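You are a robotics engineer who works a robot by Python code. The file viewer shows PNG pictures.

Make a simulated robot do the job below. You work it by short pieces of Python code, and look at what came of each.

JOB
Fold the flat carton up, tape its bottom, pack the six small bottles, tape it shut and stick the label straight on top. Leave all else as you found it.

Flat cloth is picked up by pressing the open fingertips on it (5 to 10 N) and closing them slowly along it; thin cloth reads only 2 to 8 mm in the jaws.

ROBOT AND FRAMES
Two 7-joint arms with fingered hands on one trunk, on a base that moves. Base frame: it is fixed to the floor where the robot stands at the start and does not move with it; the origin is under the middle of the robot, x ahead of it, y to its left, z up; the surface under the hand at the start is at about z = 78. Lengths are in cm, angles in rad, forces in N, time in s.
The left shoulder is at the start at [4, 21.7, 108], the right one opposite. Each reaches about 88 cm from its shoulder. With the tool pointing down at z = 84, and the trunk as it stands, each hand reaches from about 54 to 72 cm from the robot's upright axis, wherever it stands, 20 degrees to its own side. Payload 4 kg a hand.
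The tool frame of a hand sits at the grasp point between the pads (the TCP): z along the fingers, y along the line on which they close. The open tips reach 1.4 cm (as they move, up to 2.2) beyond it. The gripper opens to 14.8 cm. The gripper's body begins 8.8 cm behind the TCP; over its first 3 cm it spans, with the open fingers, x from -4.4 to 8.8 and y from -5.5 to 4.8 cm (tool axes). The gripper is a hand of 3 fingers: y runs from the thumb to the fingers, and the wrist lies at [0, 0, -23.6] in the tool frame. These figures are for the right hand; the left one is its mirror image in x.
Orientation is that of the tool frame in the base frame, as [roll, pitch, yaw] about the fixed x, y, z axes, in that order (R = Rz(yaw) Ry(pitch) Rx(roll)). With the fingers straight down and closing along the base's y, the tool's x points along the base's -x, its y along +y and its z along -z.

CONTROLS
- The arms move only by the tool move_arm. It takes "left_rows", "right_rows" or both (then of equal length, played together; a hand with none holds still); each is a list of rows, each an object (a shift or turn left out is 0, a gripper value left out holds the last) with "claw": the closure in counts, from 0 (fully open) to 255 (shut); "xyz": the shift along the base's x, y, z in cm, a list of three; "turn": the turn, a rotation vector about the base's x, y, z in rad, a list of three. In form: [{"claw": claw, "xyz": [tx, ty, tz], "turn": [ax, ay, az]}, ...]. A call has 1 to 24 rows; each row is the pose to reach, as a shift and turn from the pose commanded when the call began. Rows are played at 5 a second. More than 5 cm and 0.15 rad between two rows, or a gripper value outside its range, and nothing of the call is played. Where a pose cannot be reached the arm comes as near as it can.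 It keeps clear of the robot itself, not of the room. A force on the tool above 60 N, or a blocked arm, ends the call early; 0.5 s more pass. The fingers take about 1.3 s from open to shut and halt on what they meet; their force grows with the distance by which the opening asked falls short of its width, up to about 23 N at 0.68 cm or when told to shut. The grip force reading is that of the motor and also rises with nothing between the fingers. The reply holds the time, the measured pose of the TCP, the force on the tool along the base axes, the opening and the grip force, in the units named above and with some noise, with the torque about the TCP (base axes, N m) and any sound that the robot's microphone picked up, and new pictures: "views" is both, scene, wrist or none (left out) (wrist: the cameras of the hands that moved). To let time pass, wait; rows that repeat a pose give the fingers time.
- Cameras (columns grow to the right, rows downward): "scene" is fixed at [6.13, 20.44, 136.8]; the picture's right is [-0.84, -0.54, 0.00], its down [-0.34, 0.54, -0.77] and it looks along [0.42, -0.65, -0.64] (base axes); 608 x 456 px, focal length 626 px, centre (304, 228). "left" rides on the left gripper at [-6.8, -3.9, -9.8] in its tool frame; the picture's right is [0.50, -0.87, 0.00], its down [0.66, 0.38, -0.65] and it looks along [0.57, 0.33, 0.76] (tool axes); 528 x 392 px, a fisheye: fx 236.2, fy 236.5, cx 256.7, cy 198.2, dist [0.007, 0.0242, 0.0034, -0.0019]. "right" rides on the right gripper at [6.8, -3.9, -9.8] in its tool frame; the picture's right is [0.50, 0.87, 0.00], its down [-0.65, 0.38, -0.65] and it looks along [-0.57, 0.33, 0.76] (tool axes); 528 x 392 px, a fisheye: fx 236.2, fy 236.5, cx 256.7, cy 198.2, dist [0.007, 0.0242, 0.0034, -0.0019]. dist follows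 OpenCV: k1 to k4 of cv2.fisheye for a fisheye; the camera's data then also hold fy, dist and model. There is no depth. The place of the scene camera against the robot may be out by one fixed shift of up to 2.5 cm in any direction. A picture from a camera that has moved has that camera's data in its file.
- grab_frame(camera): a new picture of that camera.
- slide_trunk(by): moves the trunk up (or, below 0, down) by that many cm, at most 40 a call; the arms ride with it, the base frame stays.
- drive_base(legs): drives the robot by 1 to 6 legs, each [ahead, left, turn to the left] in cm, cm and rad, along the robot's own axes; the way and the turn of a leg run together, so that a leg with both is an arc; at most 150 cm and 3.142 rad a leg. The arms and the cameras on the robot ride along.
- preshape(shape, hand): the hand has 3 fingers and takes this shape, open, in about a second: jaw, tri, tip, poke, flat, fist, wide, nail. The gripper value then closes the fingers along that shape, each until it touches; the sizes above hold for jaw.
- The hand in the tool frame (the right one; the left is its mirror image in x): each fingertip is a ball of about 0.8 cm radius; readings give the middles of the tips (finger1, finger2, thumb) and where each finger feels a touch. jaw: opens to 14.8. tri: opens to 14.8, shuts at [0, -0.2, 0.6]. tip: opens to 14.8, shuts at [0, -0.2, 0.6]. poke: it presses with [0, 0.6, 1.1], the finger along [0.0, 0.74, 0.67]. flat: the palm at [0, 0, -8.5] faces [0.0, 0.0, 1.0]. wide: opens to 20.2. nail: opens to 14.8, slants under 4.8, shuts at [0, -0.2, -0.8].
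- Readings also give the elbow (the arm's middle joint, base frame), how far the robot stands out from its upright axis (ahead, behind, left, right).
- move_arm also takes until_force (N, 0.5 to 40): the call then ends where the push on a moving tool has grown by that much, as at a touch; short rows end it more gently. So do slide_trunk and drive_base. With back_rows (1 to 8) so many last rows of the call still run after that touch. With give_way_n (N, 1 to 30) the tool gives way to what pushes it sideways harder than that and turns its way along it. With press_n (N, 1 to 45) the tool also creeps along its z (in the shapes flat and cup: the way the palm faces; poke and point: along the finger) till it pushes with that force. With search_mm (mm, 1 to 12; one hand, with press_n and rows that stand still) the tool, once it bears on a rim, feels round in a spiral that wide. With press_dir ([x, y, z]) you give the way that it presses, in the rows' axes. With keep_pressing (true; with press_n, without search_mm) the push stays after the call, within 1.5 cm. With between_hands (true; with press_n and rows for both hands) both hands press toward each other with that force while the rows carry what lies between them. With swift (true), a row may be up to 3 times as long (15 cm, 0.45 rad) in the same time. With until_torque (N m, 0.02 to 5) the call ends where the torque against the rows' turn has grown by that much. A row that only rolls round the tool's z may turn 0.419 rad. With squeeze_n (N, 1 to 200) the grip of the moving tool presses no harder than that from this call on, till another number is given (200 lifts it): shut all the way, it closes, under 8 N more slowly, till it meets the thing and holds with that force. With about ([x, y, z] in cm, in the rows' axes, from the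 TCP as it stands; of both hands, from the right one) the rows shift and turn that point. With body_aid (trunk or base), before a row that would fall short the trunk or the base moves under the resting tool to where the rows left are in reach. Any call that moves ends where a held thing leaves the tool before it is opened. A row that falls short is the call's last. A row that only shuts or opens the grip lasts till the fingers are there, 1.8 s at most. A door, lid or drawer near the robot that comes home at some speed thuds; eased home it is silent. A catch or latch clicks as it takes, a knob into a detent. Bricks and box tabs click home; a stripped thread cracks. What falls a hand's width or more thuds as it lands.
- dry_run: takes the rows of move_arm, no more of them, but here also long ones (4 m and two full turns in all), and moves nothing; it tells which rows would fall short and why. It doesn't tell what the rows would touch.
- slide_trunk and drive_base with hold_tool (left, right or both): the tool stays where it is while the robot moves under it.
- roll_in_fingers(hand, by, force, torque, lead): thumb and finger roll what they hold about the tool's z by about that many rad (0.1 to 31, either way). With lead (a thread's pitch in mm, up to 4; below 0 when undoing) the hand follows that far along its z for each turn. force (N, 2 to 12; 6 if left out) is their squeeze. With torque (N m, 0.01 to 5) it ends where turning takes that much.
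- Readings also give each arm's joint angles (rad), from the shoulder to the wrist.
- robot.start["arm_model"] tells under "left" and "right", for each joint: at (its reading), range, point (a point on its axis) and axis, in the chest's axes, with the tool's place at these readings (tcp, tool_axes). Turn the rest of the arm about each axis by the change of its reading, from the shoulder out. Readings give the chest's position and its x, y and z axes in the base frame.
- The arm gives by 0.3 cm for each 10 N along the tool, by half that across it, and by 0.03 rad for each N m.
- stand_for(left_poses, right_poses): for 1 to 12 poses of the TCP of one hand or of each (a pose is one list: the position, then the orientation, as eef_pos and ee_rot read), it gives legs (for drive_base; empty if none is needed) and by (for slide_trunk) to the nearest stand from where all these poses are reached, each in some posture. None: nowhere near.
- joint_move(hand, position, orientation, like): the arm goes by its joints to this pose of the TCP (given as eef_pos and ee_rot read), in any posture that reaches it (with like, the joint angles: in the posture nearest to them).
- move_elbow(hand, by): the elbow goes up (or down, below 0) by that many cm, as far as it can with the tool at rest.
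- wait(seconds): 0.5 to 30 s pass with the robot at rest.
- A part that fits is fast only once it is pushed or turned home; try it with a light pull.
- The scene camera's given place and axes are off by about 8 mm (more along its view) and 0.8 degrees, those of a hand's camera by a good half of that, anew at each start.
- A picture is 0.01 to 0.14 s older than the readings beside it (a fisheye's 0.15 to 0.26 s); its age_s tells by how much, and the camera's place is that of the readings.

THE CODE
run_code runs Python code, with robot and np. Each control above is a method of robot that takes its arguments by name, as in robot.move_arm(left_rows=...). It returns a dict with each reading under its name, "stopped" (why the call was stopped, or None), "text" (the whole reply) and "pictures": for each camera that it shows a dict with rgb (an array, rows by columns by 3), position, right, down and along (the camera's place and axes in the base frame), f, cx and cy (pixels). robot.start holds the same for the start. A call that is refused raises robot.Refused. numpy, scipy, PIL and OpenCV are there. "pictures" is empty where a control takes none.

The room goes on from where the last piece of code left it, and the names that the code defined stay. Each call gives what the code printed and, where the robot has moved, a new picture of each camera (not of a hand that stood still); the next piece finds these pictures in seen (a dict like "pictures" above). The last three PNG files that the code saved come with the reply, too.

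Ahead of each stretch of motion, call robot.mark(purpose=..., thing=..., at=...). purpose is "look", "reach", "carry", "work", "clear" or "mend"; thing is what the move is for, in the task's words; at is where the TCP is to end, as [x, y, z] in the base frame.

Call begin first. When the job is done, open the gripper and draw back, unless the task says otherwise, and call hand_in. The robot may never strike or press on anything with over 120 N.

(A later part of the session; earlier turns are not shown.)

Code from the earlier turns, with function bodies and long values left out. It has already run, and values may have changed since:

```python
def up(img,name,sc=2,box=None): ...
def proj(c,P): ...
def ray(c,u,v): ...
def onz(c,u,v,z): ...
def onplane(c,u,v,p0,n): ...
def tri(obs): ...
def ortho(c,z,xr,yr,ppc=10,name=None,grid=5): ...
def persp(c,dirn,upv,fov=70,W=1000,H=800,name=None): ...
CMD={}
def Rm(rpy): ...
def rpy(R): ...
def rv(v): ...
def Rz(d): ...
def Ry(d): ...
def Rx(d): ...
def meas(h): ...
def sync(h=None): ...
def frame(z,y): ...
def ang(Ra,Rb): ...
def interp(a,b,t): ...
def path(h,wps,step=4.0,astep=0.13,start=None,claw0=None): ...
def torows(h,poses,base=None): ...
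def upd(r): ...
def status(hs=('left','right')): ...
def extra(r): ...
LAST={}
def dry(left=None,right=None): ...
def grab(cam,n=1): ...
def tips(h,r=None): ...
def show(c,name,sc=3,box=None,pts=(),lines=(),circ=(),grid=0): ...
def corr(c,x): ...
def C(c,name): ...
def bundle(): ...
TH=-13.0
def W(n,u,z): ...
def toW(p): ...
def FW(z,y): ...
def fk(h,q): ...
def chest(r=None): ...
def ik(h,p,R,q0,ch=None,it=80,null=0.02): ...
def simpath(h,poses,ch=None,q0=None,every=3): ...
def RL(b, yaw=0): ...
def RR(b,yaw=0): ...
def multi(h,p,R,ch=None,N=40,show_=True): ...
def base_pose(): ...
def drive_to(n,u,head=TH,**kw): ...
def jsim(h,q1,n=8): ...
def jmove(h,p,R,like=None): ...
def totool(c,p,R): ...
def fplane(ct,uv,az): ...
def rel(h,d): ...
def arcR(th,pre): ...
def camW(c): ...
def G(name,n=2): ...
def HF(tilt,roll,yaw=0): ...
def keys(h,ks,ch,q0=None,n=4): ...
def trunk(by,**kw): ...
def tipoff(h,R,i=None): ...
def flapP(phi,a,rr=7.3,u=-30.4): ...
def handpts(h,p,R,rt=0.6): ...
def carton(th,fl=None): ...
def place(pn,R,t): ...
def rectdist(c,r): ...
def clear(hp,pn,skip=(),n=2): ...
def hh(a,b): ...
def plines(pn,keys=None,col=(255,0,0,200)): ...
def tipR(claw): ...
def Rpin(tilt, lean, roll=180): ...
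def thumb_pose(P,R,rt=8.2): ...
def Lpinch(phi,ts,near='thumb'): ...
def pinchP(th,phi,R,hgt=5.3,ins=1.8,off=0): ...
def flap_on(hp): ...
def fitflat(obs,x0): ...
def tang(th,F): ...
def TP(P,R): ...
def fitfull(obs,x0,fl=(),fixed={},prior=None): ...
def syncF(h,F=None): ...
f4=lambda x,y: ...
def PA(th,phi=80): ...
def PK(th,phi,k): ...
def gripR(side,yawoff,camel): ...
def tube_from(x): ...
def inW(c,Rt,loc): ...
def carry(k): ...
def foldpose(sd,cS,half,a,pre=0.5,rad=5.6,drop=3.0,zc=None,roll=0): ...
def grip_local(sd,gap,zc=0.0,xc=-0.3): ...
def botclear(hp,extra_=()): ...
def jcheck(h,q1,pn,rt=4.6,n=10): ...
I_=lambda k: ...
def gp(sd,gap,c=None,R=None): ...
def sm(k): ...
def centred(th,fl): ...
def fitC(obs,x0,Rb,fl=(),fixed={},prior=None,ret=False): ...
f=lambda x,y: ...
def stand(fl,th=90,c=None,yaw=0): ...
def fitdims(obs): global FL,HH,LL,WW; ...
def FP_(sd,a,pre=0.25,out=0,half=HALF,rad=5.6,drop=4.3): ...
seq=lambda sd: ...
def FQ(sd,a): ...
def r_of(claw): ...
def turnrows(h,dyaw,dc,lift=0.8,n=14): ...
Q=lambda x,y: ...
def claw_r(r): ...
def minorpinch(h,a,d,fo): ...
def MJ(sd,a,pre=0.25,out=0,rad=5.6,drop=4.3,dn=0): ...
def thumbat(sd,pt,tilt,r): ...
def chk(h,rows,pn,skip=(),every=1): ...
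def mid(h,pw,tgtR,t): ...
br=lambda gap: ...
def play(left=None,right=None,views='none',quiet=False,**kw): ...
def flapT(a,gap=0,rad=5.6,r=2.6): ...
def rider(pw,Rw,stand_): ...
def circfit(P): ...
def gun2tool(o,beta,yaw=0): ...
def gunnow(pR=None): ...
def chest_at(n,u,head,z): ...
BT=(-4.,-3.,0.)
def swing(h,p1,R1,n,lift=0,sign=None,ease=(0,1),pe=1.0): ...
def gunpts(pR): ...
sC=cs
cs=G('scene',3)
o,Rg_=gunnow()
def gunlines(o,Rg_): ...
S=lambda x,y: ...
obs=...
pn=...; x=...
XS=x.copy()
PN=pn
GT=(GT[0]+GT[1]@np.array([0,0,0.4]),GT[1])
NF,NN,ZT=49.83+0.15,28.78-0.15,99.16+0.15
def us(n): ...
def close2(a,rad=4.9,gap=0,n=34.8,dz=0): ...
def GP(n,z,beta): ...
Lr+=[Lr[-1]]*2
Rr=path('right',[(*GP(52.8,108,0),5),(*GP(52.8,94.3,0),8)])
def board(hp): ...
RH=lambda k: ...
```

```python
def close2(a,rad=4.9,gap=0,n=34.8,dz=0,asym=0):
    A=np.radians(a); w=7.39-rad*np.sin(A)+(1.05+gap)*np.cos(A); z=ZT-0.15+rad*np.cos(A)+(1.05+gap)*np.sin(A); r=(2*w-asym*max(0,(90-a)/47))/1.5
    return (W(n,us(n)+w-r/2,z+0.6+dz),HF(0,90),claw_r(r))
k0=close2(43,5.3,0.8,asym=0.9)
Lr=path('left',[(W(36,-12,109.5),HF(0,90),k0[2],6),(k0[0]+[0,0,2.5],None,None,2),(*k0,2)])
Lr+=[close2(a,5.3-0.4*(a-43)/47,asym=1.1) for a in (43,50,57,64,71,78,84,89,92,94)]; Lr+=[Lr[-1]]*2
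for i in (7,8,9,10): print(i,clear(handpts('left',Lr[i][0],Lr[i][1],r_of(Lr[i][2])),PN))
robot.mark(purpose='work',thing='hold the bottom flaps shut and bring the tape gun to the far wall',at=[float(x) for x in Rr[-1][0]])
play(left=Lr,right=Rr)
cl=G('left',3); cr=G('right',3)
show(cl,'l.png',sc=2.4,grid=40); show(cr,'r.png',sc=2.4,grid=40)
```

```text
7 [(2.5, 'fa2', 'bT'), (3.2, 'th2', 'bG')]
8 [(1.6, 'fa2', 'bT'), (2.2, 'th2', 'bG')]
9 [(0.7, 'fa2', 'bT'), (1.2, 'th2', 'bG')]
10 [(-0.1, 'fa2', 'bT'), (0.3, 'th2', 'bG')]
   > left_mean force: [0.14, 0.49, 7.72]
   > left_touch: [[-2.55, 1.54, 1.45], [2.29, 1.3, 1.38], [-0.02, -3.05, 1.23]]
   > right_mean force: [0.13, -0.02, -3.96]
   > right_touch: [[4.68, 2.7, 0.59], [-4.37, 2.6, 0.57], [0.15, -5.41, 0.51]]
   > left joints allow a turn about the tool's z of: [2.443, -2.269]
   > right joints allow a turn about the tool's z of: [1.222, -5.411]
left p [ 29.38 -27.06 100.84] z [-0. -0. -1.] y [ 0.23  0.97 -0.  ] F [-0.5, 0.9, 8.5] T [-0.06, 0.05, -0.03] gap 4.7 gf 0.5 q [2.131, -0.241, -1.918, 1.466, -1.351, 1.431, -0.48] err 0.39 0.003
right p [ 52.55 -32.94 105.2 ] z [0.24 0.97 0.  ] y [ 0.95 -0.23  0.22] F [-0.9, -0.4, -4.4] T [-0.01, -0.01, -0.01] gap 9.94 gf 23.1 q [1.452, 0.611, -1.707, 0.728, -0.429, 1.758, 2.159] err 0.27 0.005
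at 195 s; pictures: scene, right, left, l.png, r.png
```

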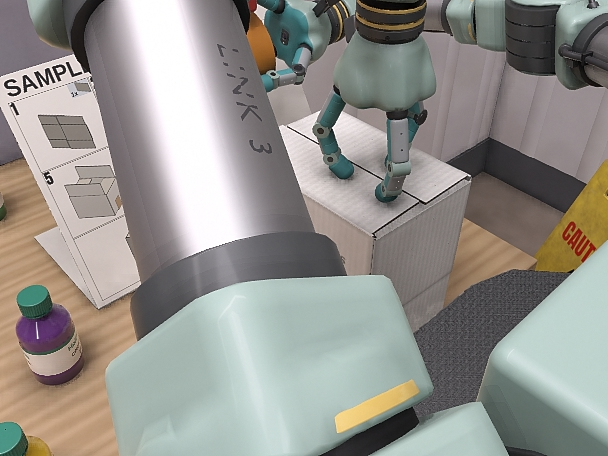

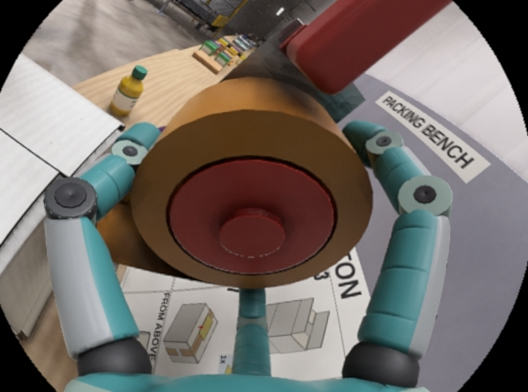

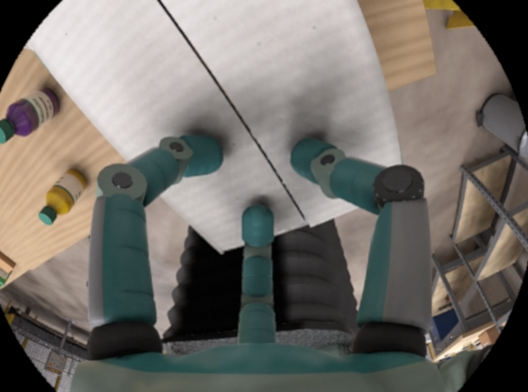

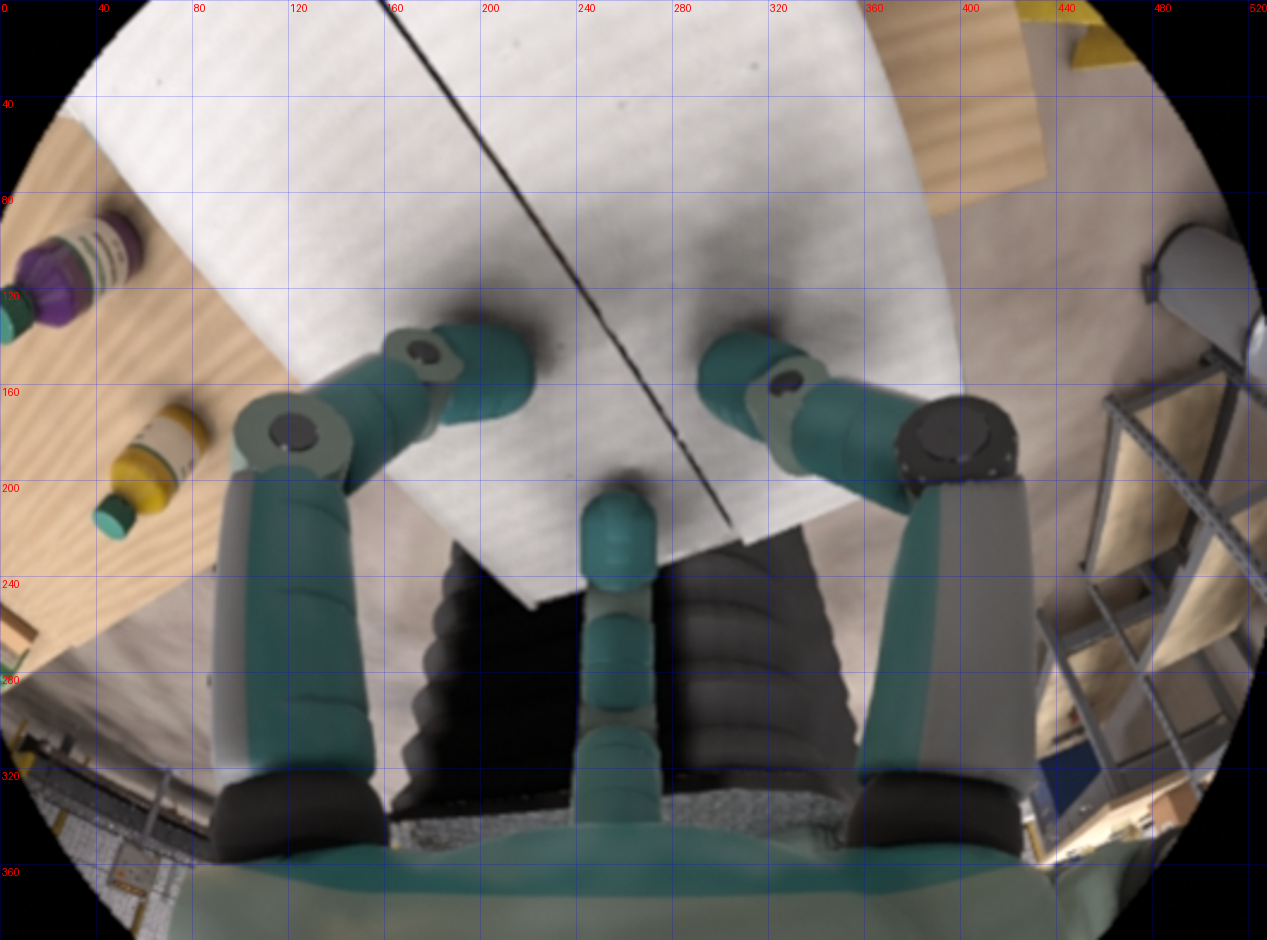

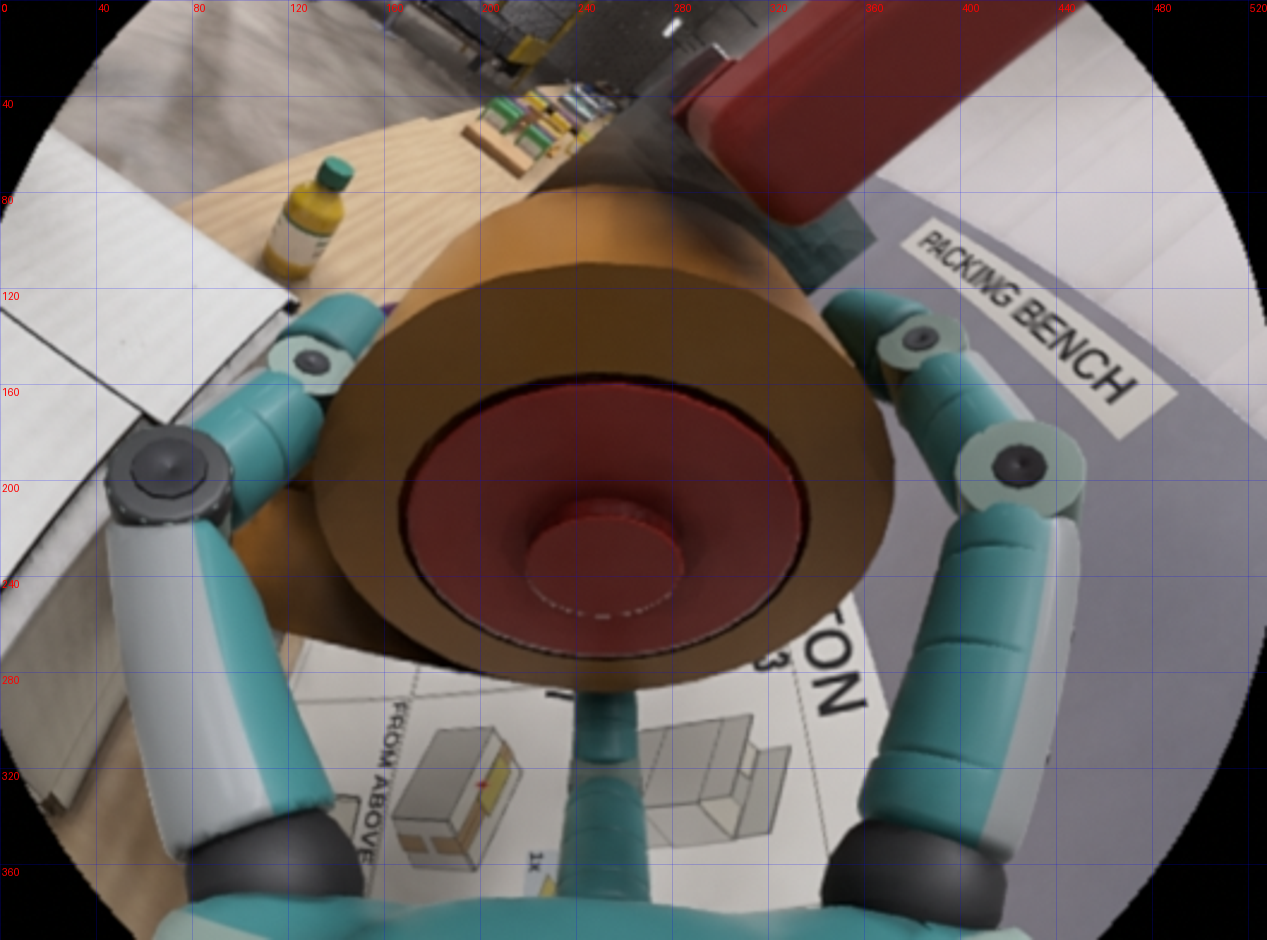

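```python
pL0,RL0=CMD['left']
Lr=path('left',[(pL0+[0,0,-0.05],Rz(6.5)@RL0,None,3),(pL0+[0,0,-0.45],None,None,2)]); Lr+=[Lr[-1]]*2
play(left=Lr)
cl=G('left',3); cr=G('right',3); cs=G('scene',3)
PC=place(centred(XS[6],{'bL':-90,'bR':-90,'bT':-90,'bG':-90}),Rz(XS[5])@Ry(90),XS[:3]+[0,0,0.15]); L=plines(PC,['bT','bG'])
show(cl,'l.png',sc=2.4,grid=40,lines=L); show(cr,'r.png',sc=4,grid=20,box=(0,40,200,360),lines=L); show(cs,'s.png',sc=5,box=(260,90,490,290),lines=L,grid=20)
```

```text
> left_mean force: [0.1, 1.15, 17.67]
   > left_touch: [[-2.36, 1.78, 1.37], [2.4, 1.44, 1.36], [-0.05, -3.24, 1.41]]
   > right_mean force: [-0.23, 0.19, -4.07]
   > right_touch: [[4.68, 2.65, 0.6], [-4.36, 2.58, 0.66], [0.1, -5.47, 0.61]]
   > left joints allow a turn about the tool's z of: [2.618, -2.269]
left p [ 29.42 -27.1  100.79] z [ 0.   -0.01 -1.  ] y [ 0.12  0.99 -0.01] F [-0.5, 0.1, 18.5] T [0.11, 0.08, -0.14] gap 4.81 gf 0.6 q [2.131, -0.241, -1.922, 1.464, -1.346, 1.421, -0.368] err 0.77 0.007
at 197 s; pictures: scene, left, l.png, r.png, s.png
```

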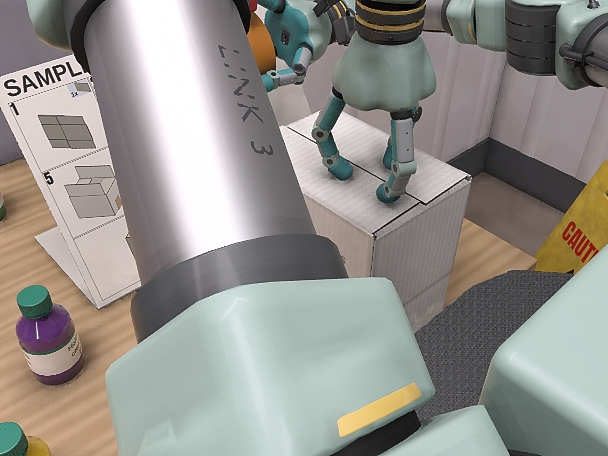

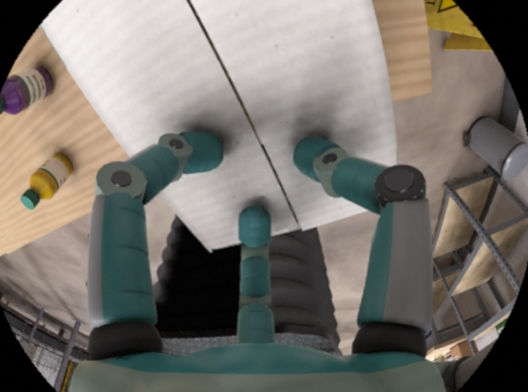

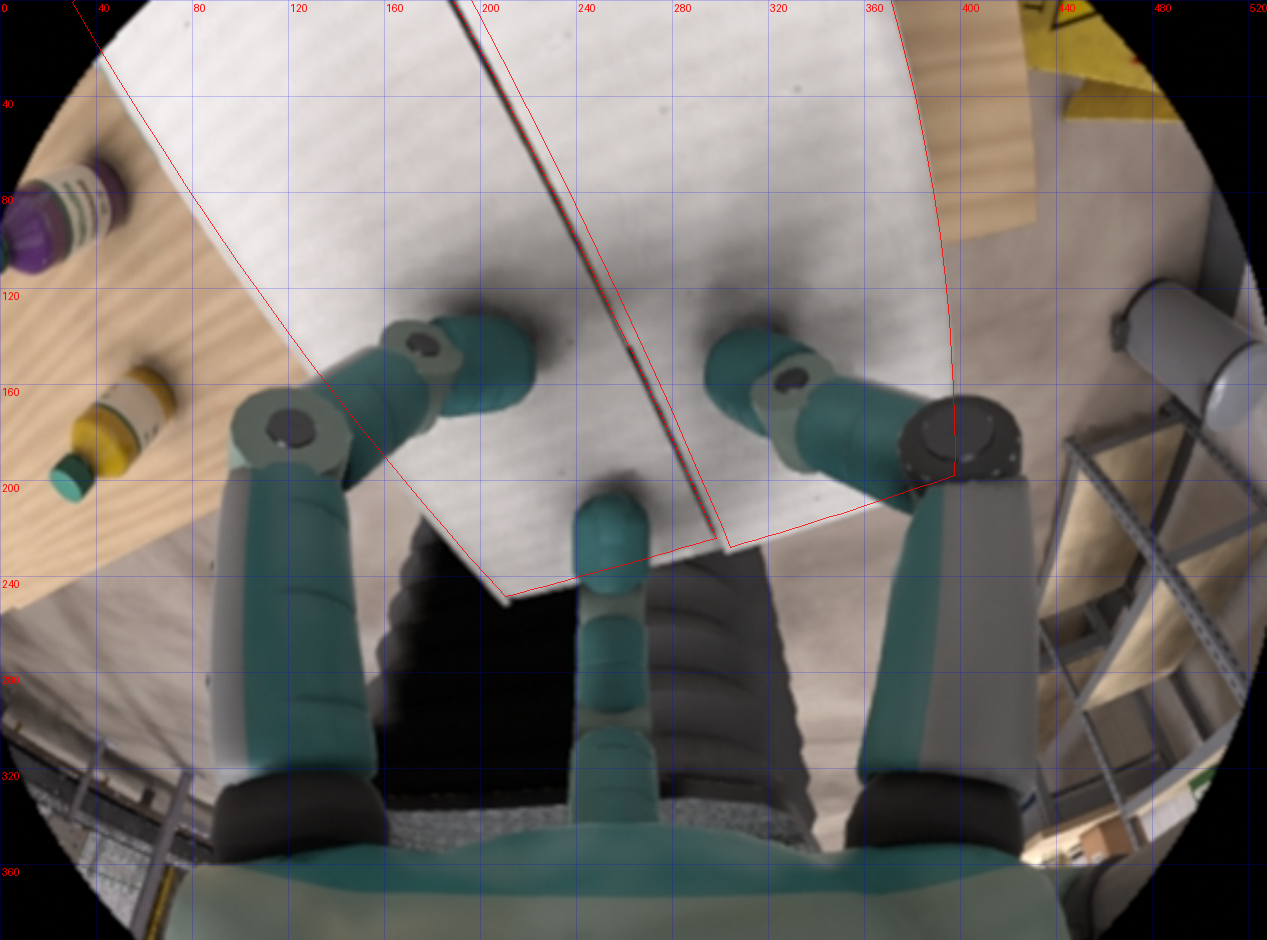

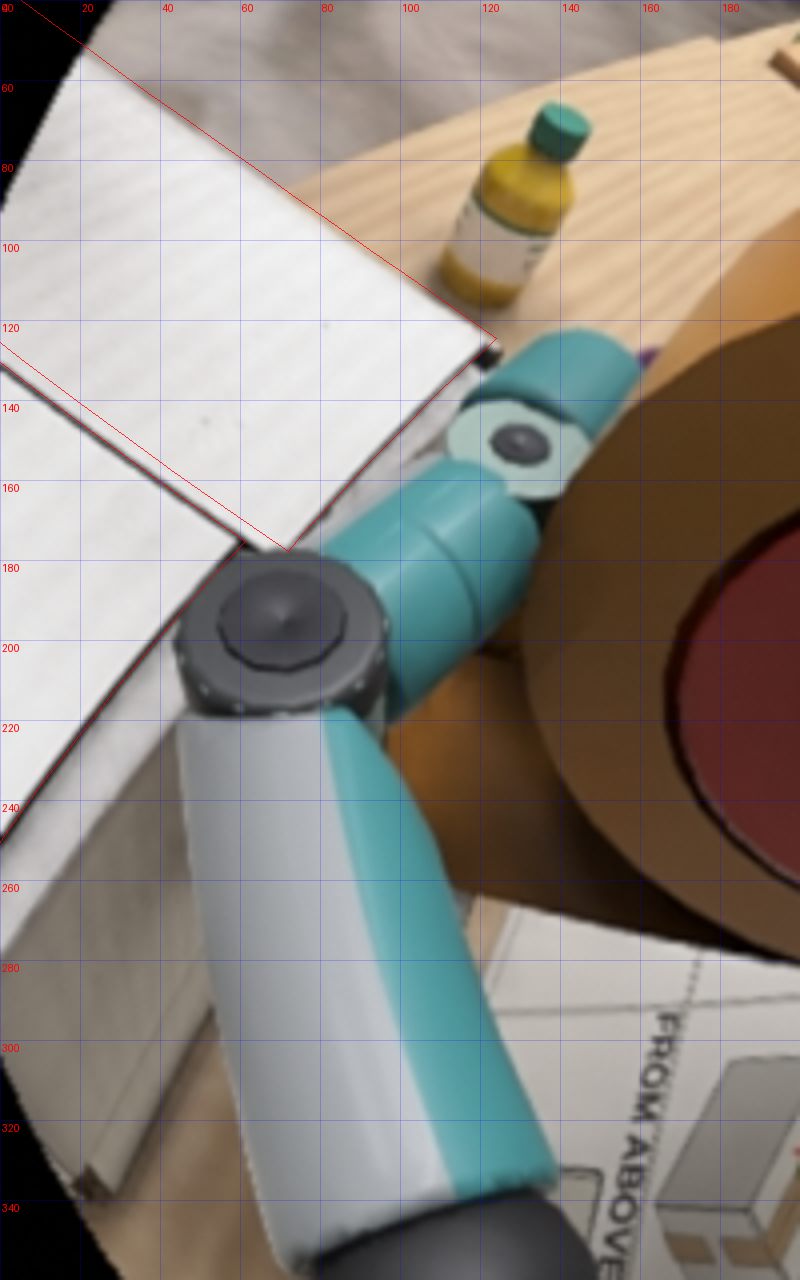

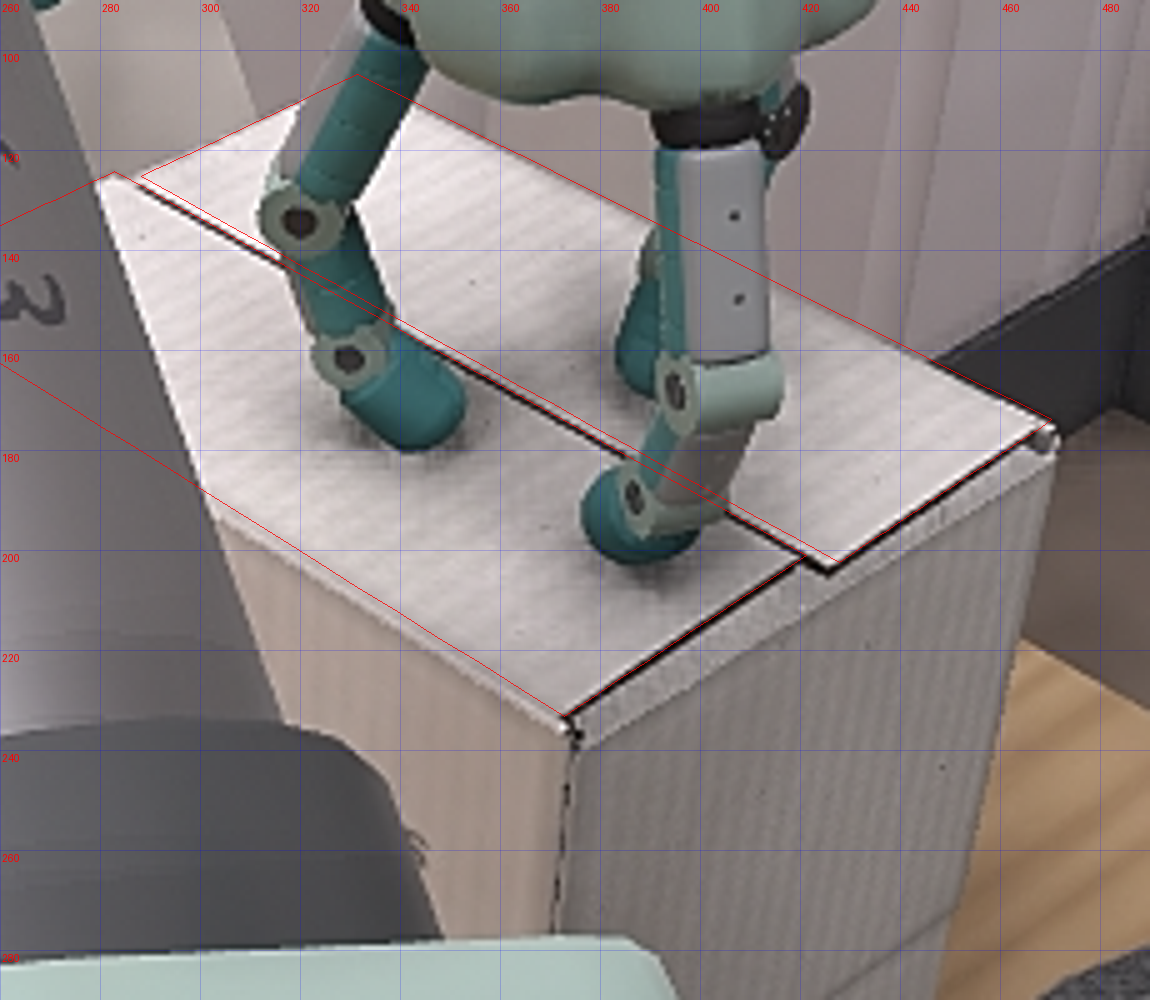

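```python
def FW(r,h='right'):
    k=h+'_mean force'; F=np.array(r[k] if k in r else r[h+'_ft_force'],float); return (toW(F)+([0,0,3.9] if h=='right' and HASGUN else 0)).round(1)
HASGUN=True
def rep(r):
    o,Rg_=gunnow(); print('roller',o.round(2),'beta %.1f'%np.degrees(np.arctan2(-Rg_[0,0],Rg_[2,0])),'Fr',FW(r),'Tr',toW(r['right_ft_torque']).round(2),'Fl',FW(r,'left'),'gf',r['right_gripper_force'],r['stopped'])
    for l in r['text'].split('\n'):
        if 'sound' in l or 'heard' in l or 'micro' in l or 'reach' in l: print('  >>',l)
robot.mark(purpose='work',thing='tape the bottom seam',at=[float(x) for x in GP(27.4,94,30)[0]])
Rr=[GP(n,94.3,0) for n in (52.1,51.5,51.15,50.9,50.9,50.9,50.9)]
r=play(right=Rr,quiet=True); rep(r)
```

```text
roller [ 51.15 -20.78  94.23] beta 1.1 Fr [ 5.2 -0.1  0. ] Tr [-0.04 -0.6  -0.09] Fl [-0.6  1.  18.9] gf 23.3 None
  >> heard: rip
at 199 s; pictures: scene, right
```

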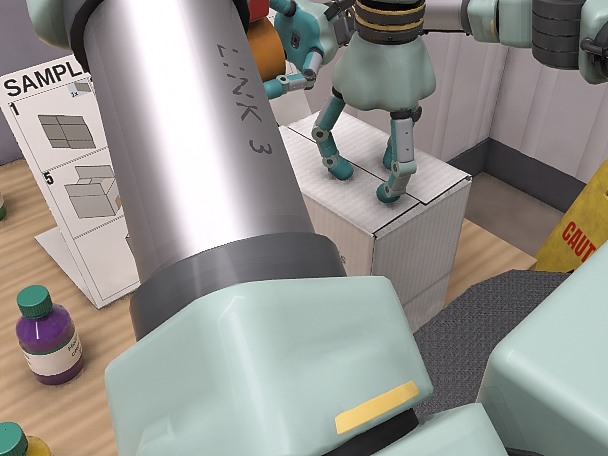

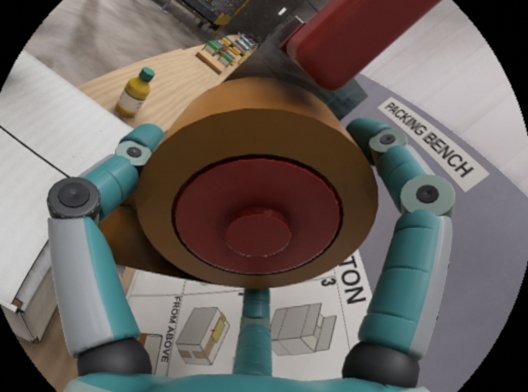

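```python
print(LAST['r']['text'])
Rr=[GP(50.85,z,0) for z in (94.9,95.6,96.3,97.0,97.7,97.7,97.7)]
r=play(right=Rr,quiet=True); rep(r)
cr=G('right',3); show(cr,'r.png',sc=2.4)
```

```text
clock: 199.0
left_eef_pos: [29.41, -27.2, 100.86]
left_ee_rot: [-3.136, -0.001, 3.024]
left_ft_force: [0.2, 1.1, 18.9]
left_mean force: [-0.32, 1.06, 18.9]
left_ft_torque: [0.12, 0.09, -0.11]
left_finger_gap: 4.88
left_gripper_force: 0.1
left_shape: jaw
left_fingertips: [[-2.63, 1.27, 0.4], [2.39, 1.64, 0.48], [0.03, -3.04, 0.48]]
left_touch: [[-2.38, 1.73, 1.47], [2.34, 1.36, 1.44], [-0.01, -3.18, 1.39]]
left_joint angles: [2.133, -0.241, -1.922, 1.464, -1.344, 1.422, -0.368]
left_elbow: [30.64, -0.02, 132.77]
right_eef_pos: [50.79, -32.72, 105.2]
right_ee_rot: [1.589, -1.325, 2.888]
right_ft_force: [4.5, -0.5, -4.1]
right_mean force: [5.06, -1.25, -3.85]
right_ft_torque: [-0.17, -0.58, -0.09]
right_finger_gap: 10.01
right_gripper_force: 23.3
right_shape: jaw
right_fingertips: [[5.29, 3.07, 0.65], [-4.65, 3.14, 0.61], [0.04, -5.67, 0.62]]
right_touch: [[4.88, 2.83, 0.58], [-4.13, 2.89, 0.69], [0.02, -5.21, 0.64]]
right_joint angles: [1.457, 0.698, -1.696, 0.909, -0.398, 1.634, 2.189]
right_elbow: [17.88, -51.53, 111.52]
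right joints allow a turn about the tool's z of: [1.222, -5.411]
trunk travel left (down, up): [-32.1, 18.4]
robot x, y, heading: [-4.75, -1.91, -0.241]
stands out: [67.7, 27.6, 28.1, 49.7]
chest position: [-4.47, -2.28, 115.16]
chest axes: [[0.9715, -0.237, -0.0047], [0.237, 0.9715, 0.0016], [0.0042, -0.0027, 1.0]]
heard: rip
roller [ 51.15 -20.75  97.55] beta 1.5 Fr [ 6.4 -0.3 -0.3] Tr [-0.03 -0.73 -0.05] Fl [-1.6  1.1 19.5] gf 23.2 None
  >> heard: rip
at 201 s; pictures: scene, right, r.png
```

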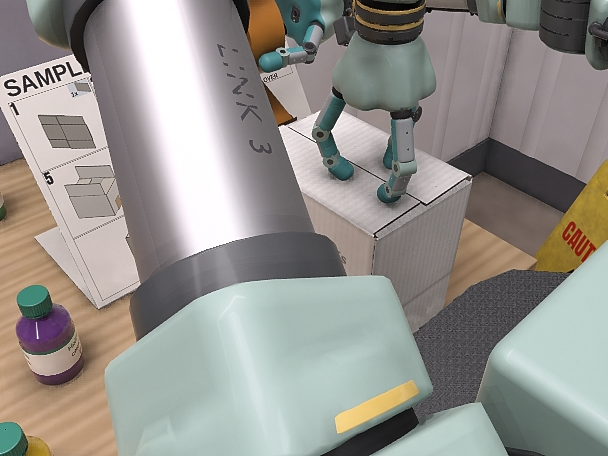

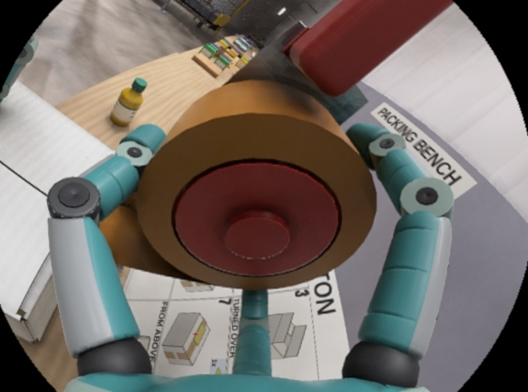

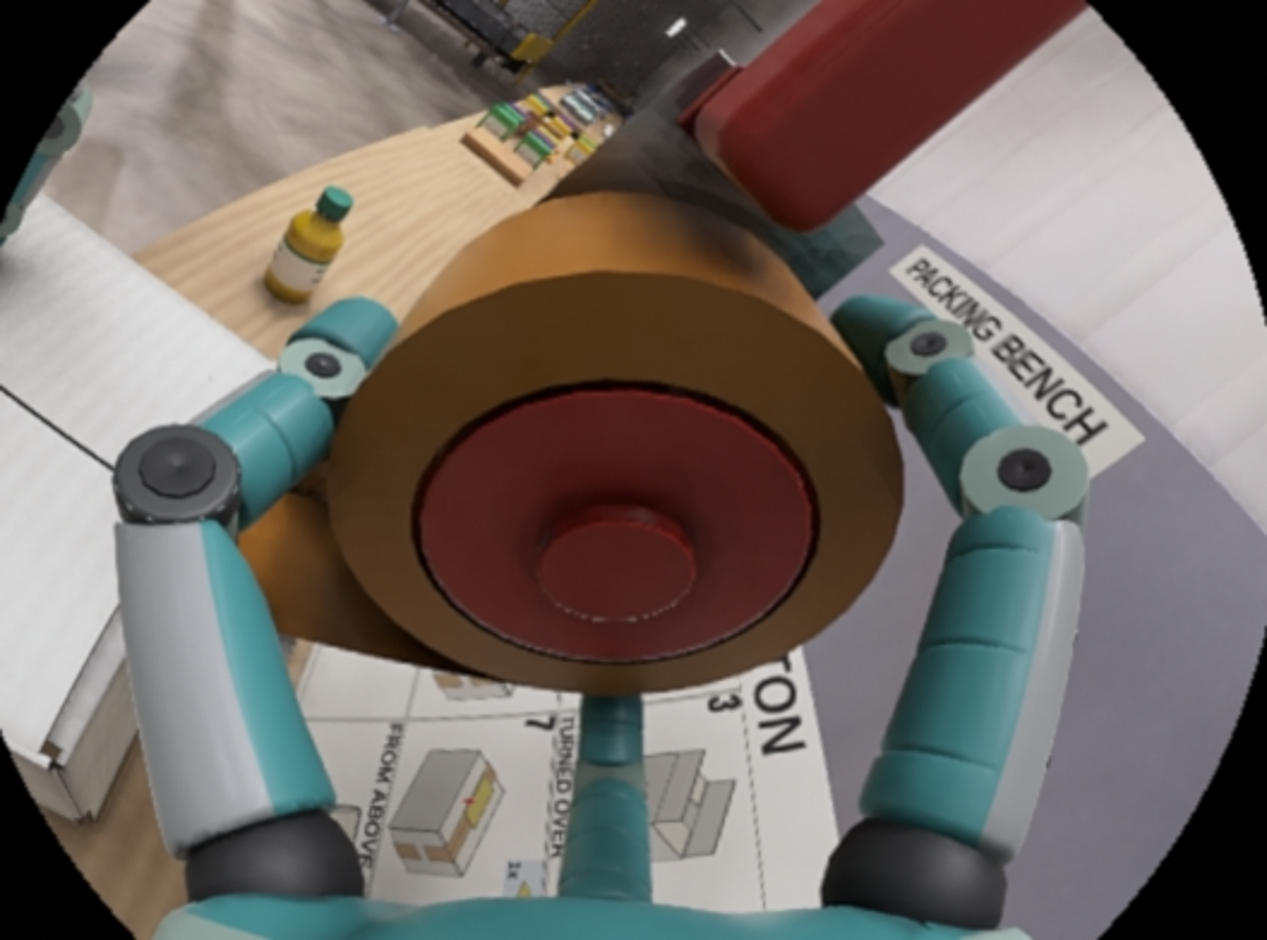

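```python
Rr=[GP(*k) for k in ((50.85,98.4,0),(50.8,99.05,0),(50.62,99.6,-0.5),(50.3,100.0,-1),(49.8,100.2,-2),(49.1,100.22,-3),(48.2,100.22,-5),(47.2,100.22,-7),(46.2,100.22,-9),(46.2,100.22,-9),(46.2,100.22,-9))]
r=play(right=Rr,quiet=True); rep(r)
cr=G('right',3); cs=G('scene',3); show(cr,'r.png',sc=2.4); show(cs,'s.png',sc=4,box=(230,0,490,250))
```

```text
roller [ 46.1  -20.71 100.34] beta -9.0 Fr [ 0.  -0.  -0.1] Tr [ 0.01 -0.03  0.02] Fl [ 0.6  0.7 18.1] gf 22.9 None
  >> heard: rip
at 204 s; pictures: scene, right, r.png, s.png
```

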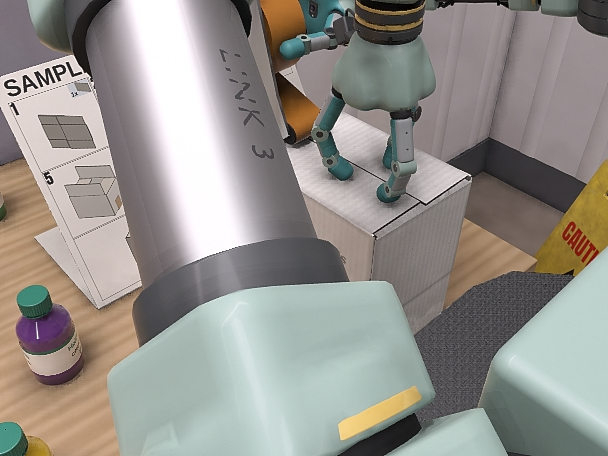

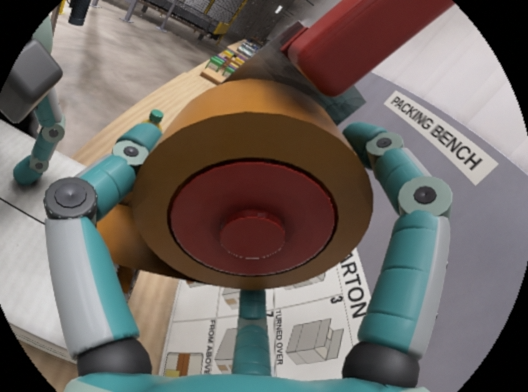

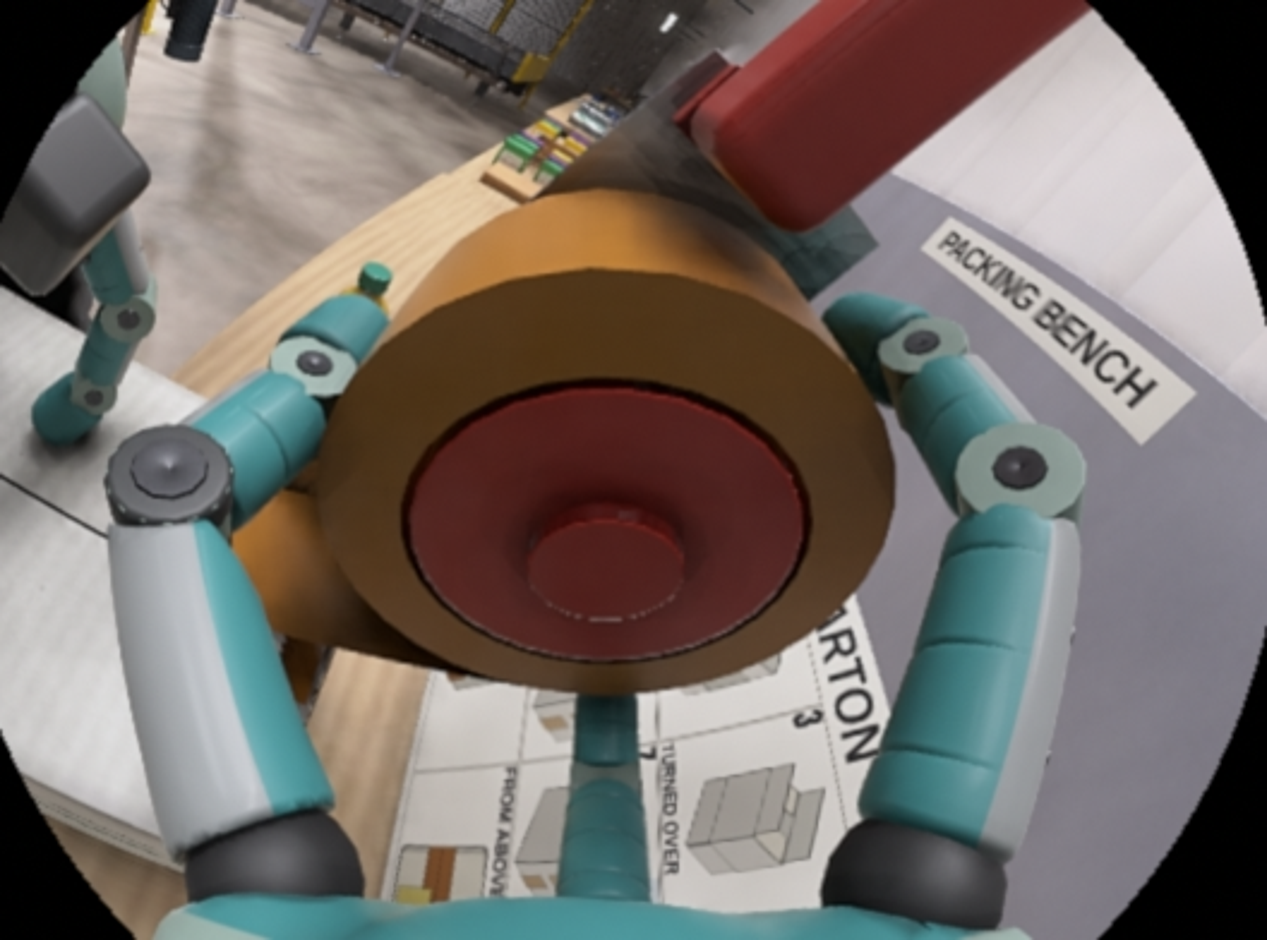

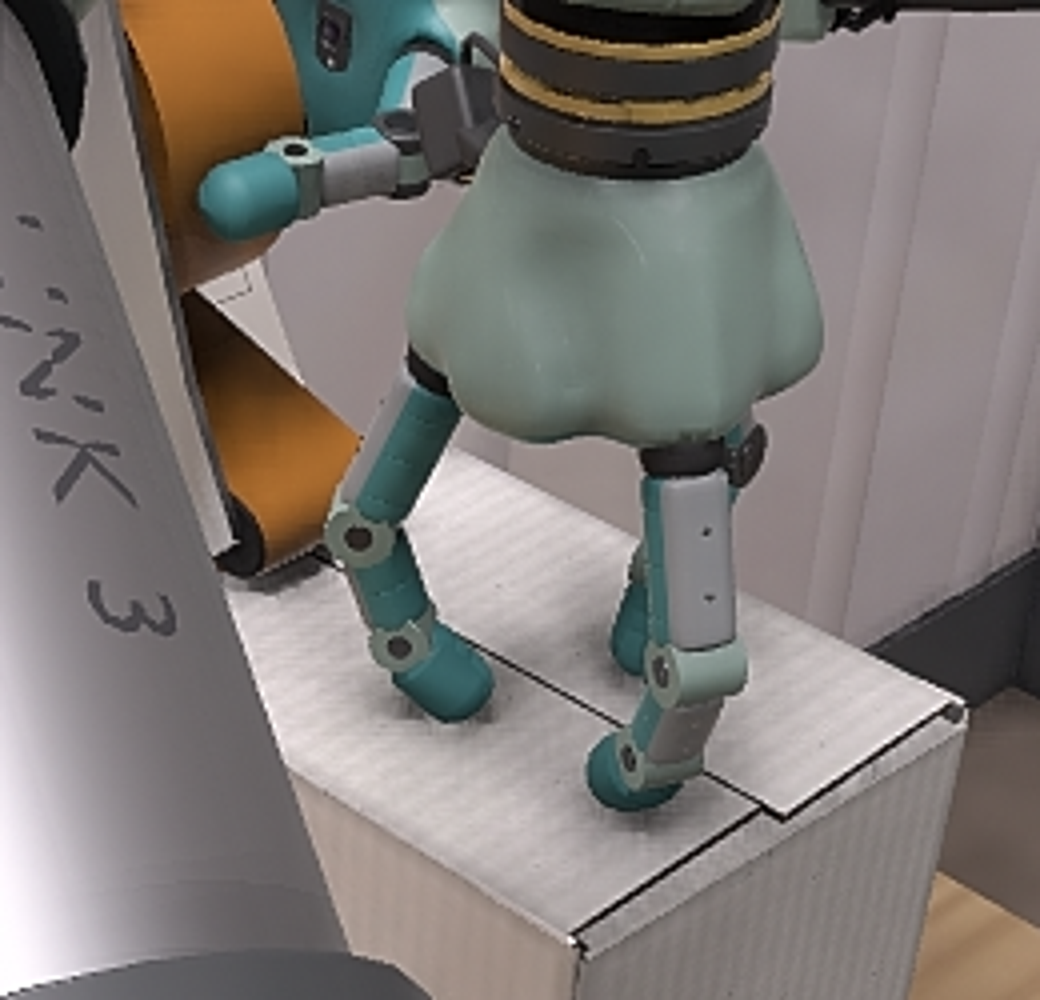

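```python
robot.mark(purpose='mend',thing='press the tape down from the far edge on',at=[float(x) for x in GP(49.7,99.8,-3)[0]])
Rr=[GP(*k) for k in ((47.8,100.25,-6),(49.2,100.22,-3),(49.7,100.1,-2),(49.7,99.8,-2),(49.7,99.8,-2),(49.7,99.8,-2),(49.7,99.8,-2))]
r=play(right=Rr,quiet=True); rep(r)
cr=G('right',3); cs=G('scene',3); show(cr,'r.png',sc=2.4); show(cs,'s.png',sc=4,box=(230,0,490,250),lines=gunlines(*gunnow()))
```

```text
roller [ 49.55 -20.65  99.98] beta -2.3 Fr [ 0.4 -0.6  2.7] Tr [ 0.04  0.22 -0.02] Fl [ 1.1  0.4 17.7] gf 22.5 None
at 206 s; pictures: scene, right, r.png, s.png
```

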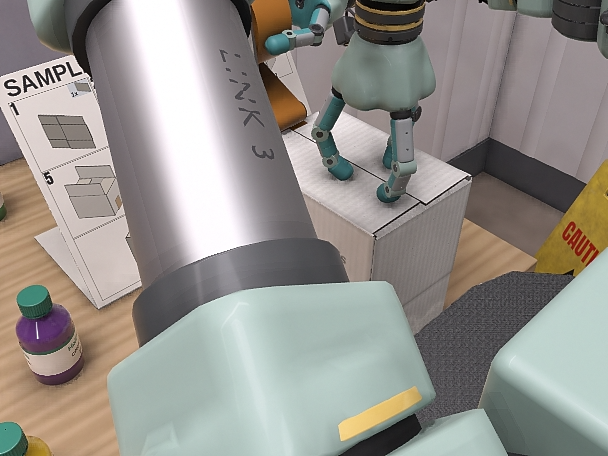

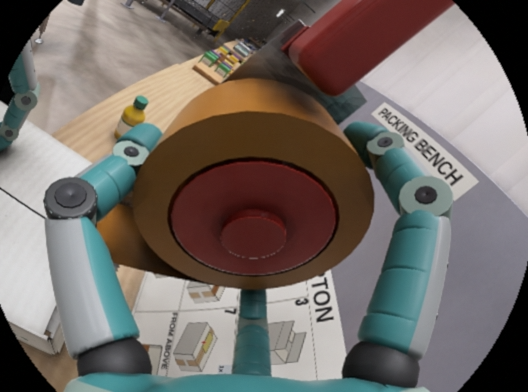

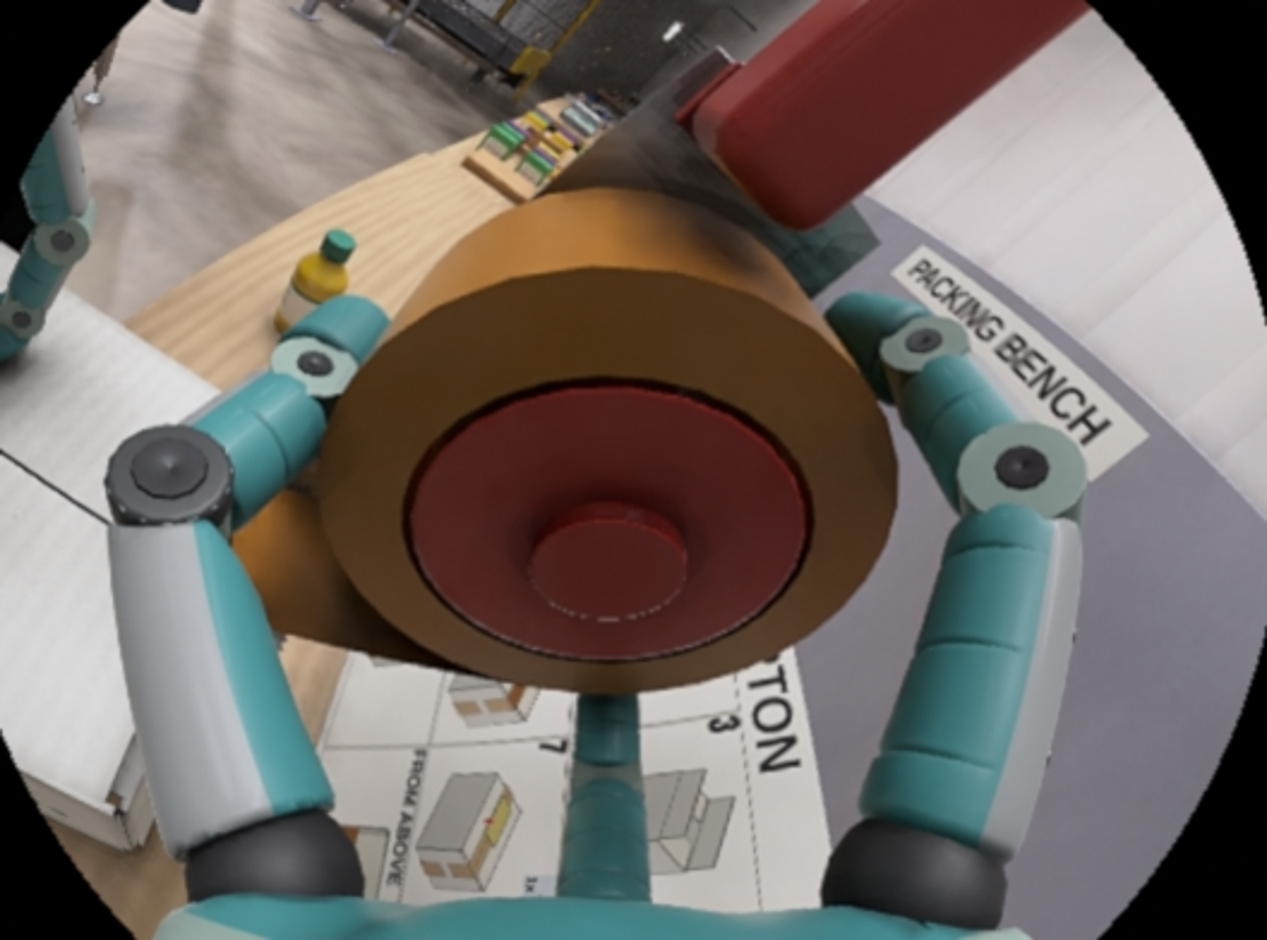

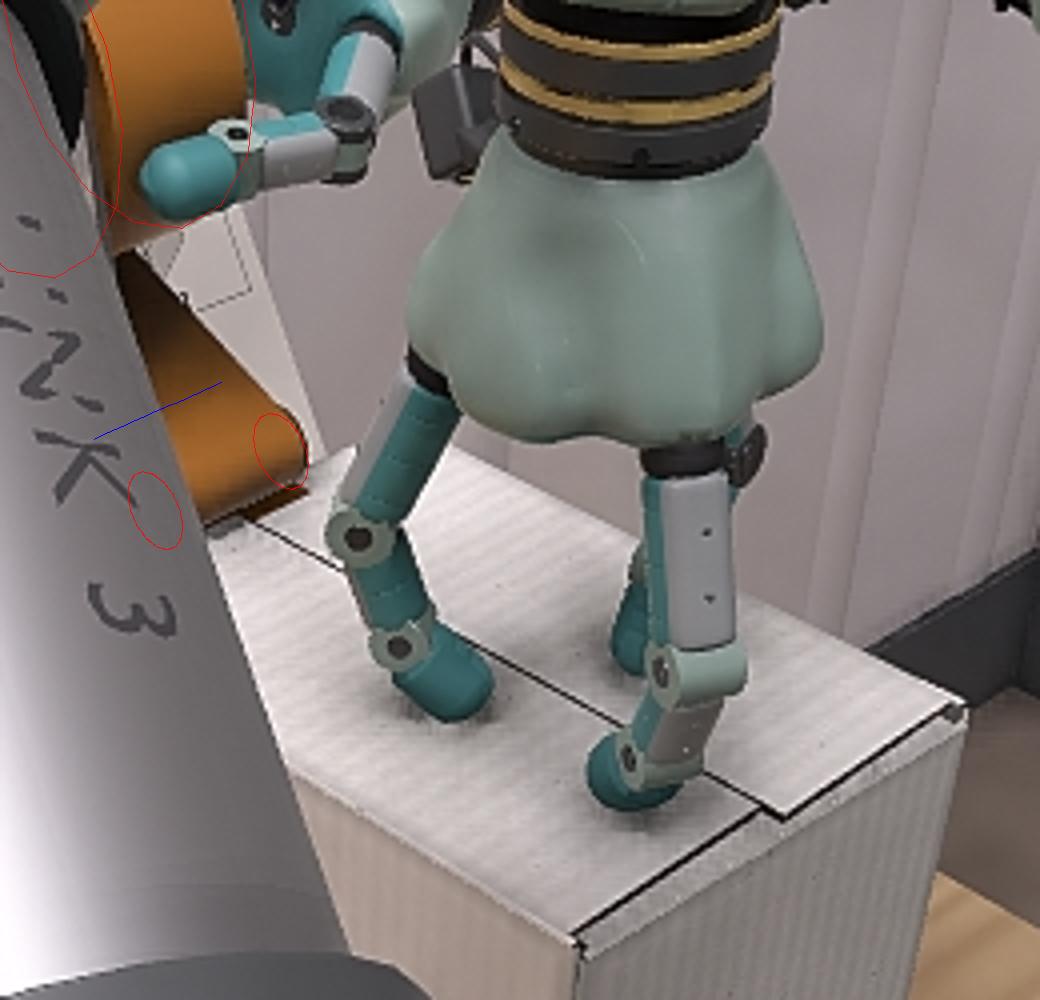

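```python
robot.mark(purpose='work',thing='tape the bottom seam',at=[float(x) for x in GP(27.4,94,30)[0]])
Rr=[GP(*k) for k in ((49.7,99.5,-2),(49.6,99.3,-2),(48.9,99.3,-3.5),(48.1,99.3,-5),(47.3,99.3,-7),(46.4,99.3,-9),(46.4,99.3,-9),(46.4,99.3,-9))]
r=play(right=Rr,quiet=True); rep(r)
cr=G('right',3); cs=G('scene',3); show(cr,'r.png',sc=2.4); show(cs,'s.png',sc=4,box=(230,0,490,250),lines=gunlines(*gunnow()))
```

```text
roller [ 46.14 -20.52  99.89] beta -10.1 Fr [ 0.8  0.2 10.4] Tr [ 0.04  0.68 -0.03] Fl [ 0.9  1.1 17.8] gf 23.4 None
  >> heard: rip
at 208 s; pictures: scene, right, r.png, s.png
```

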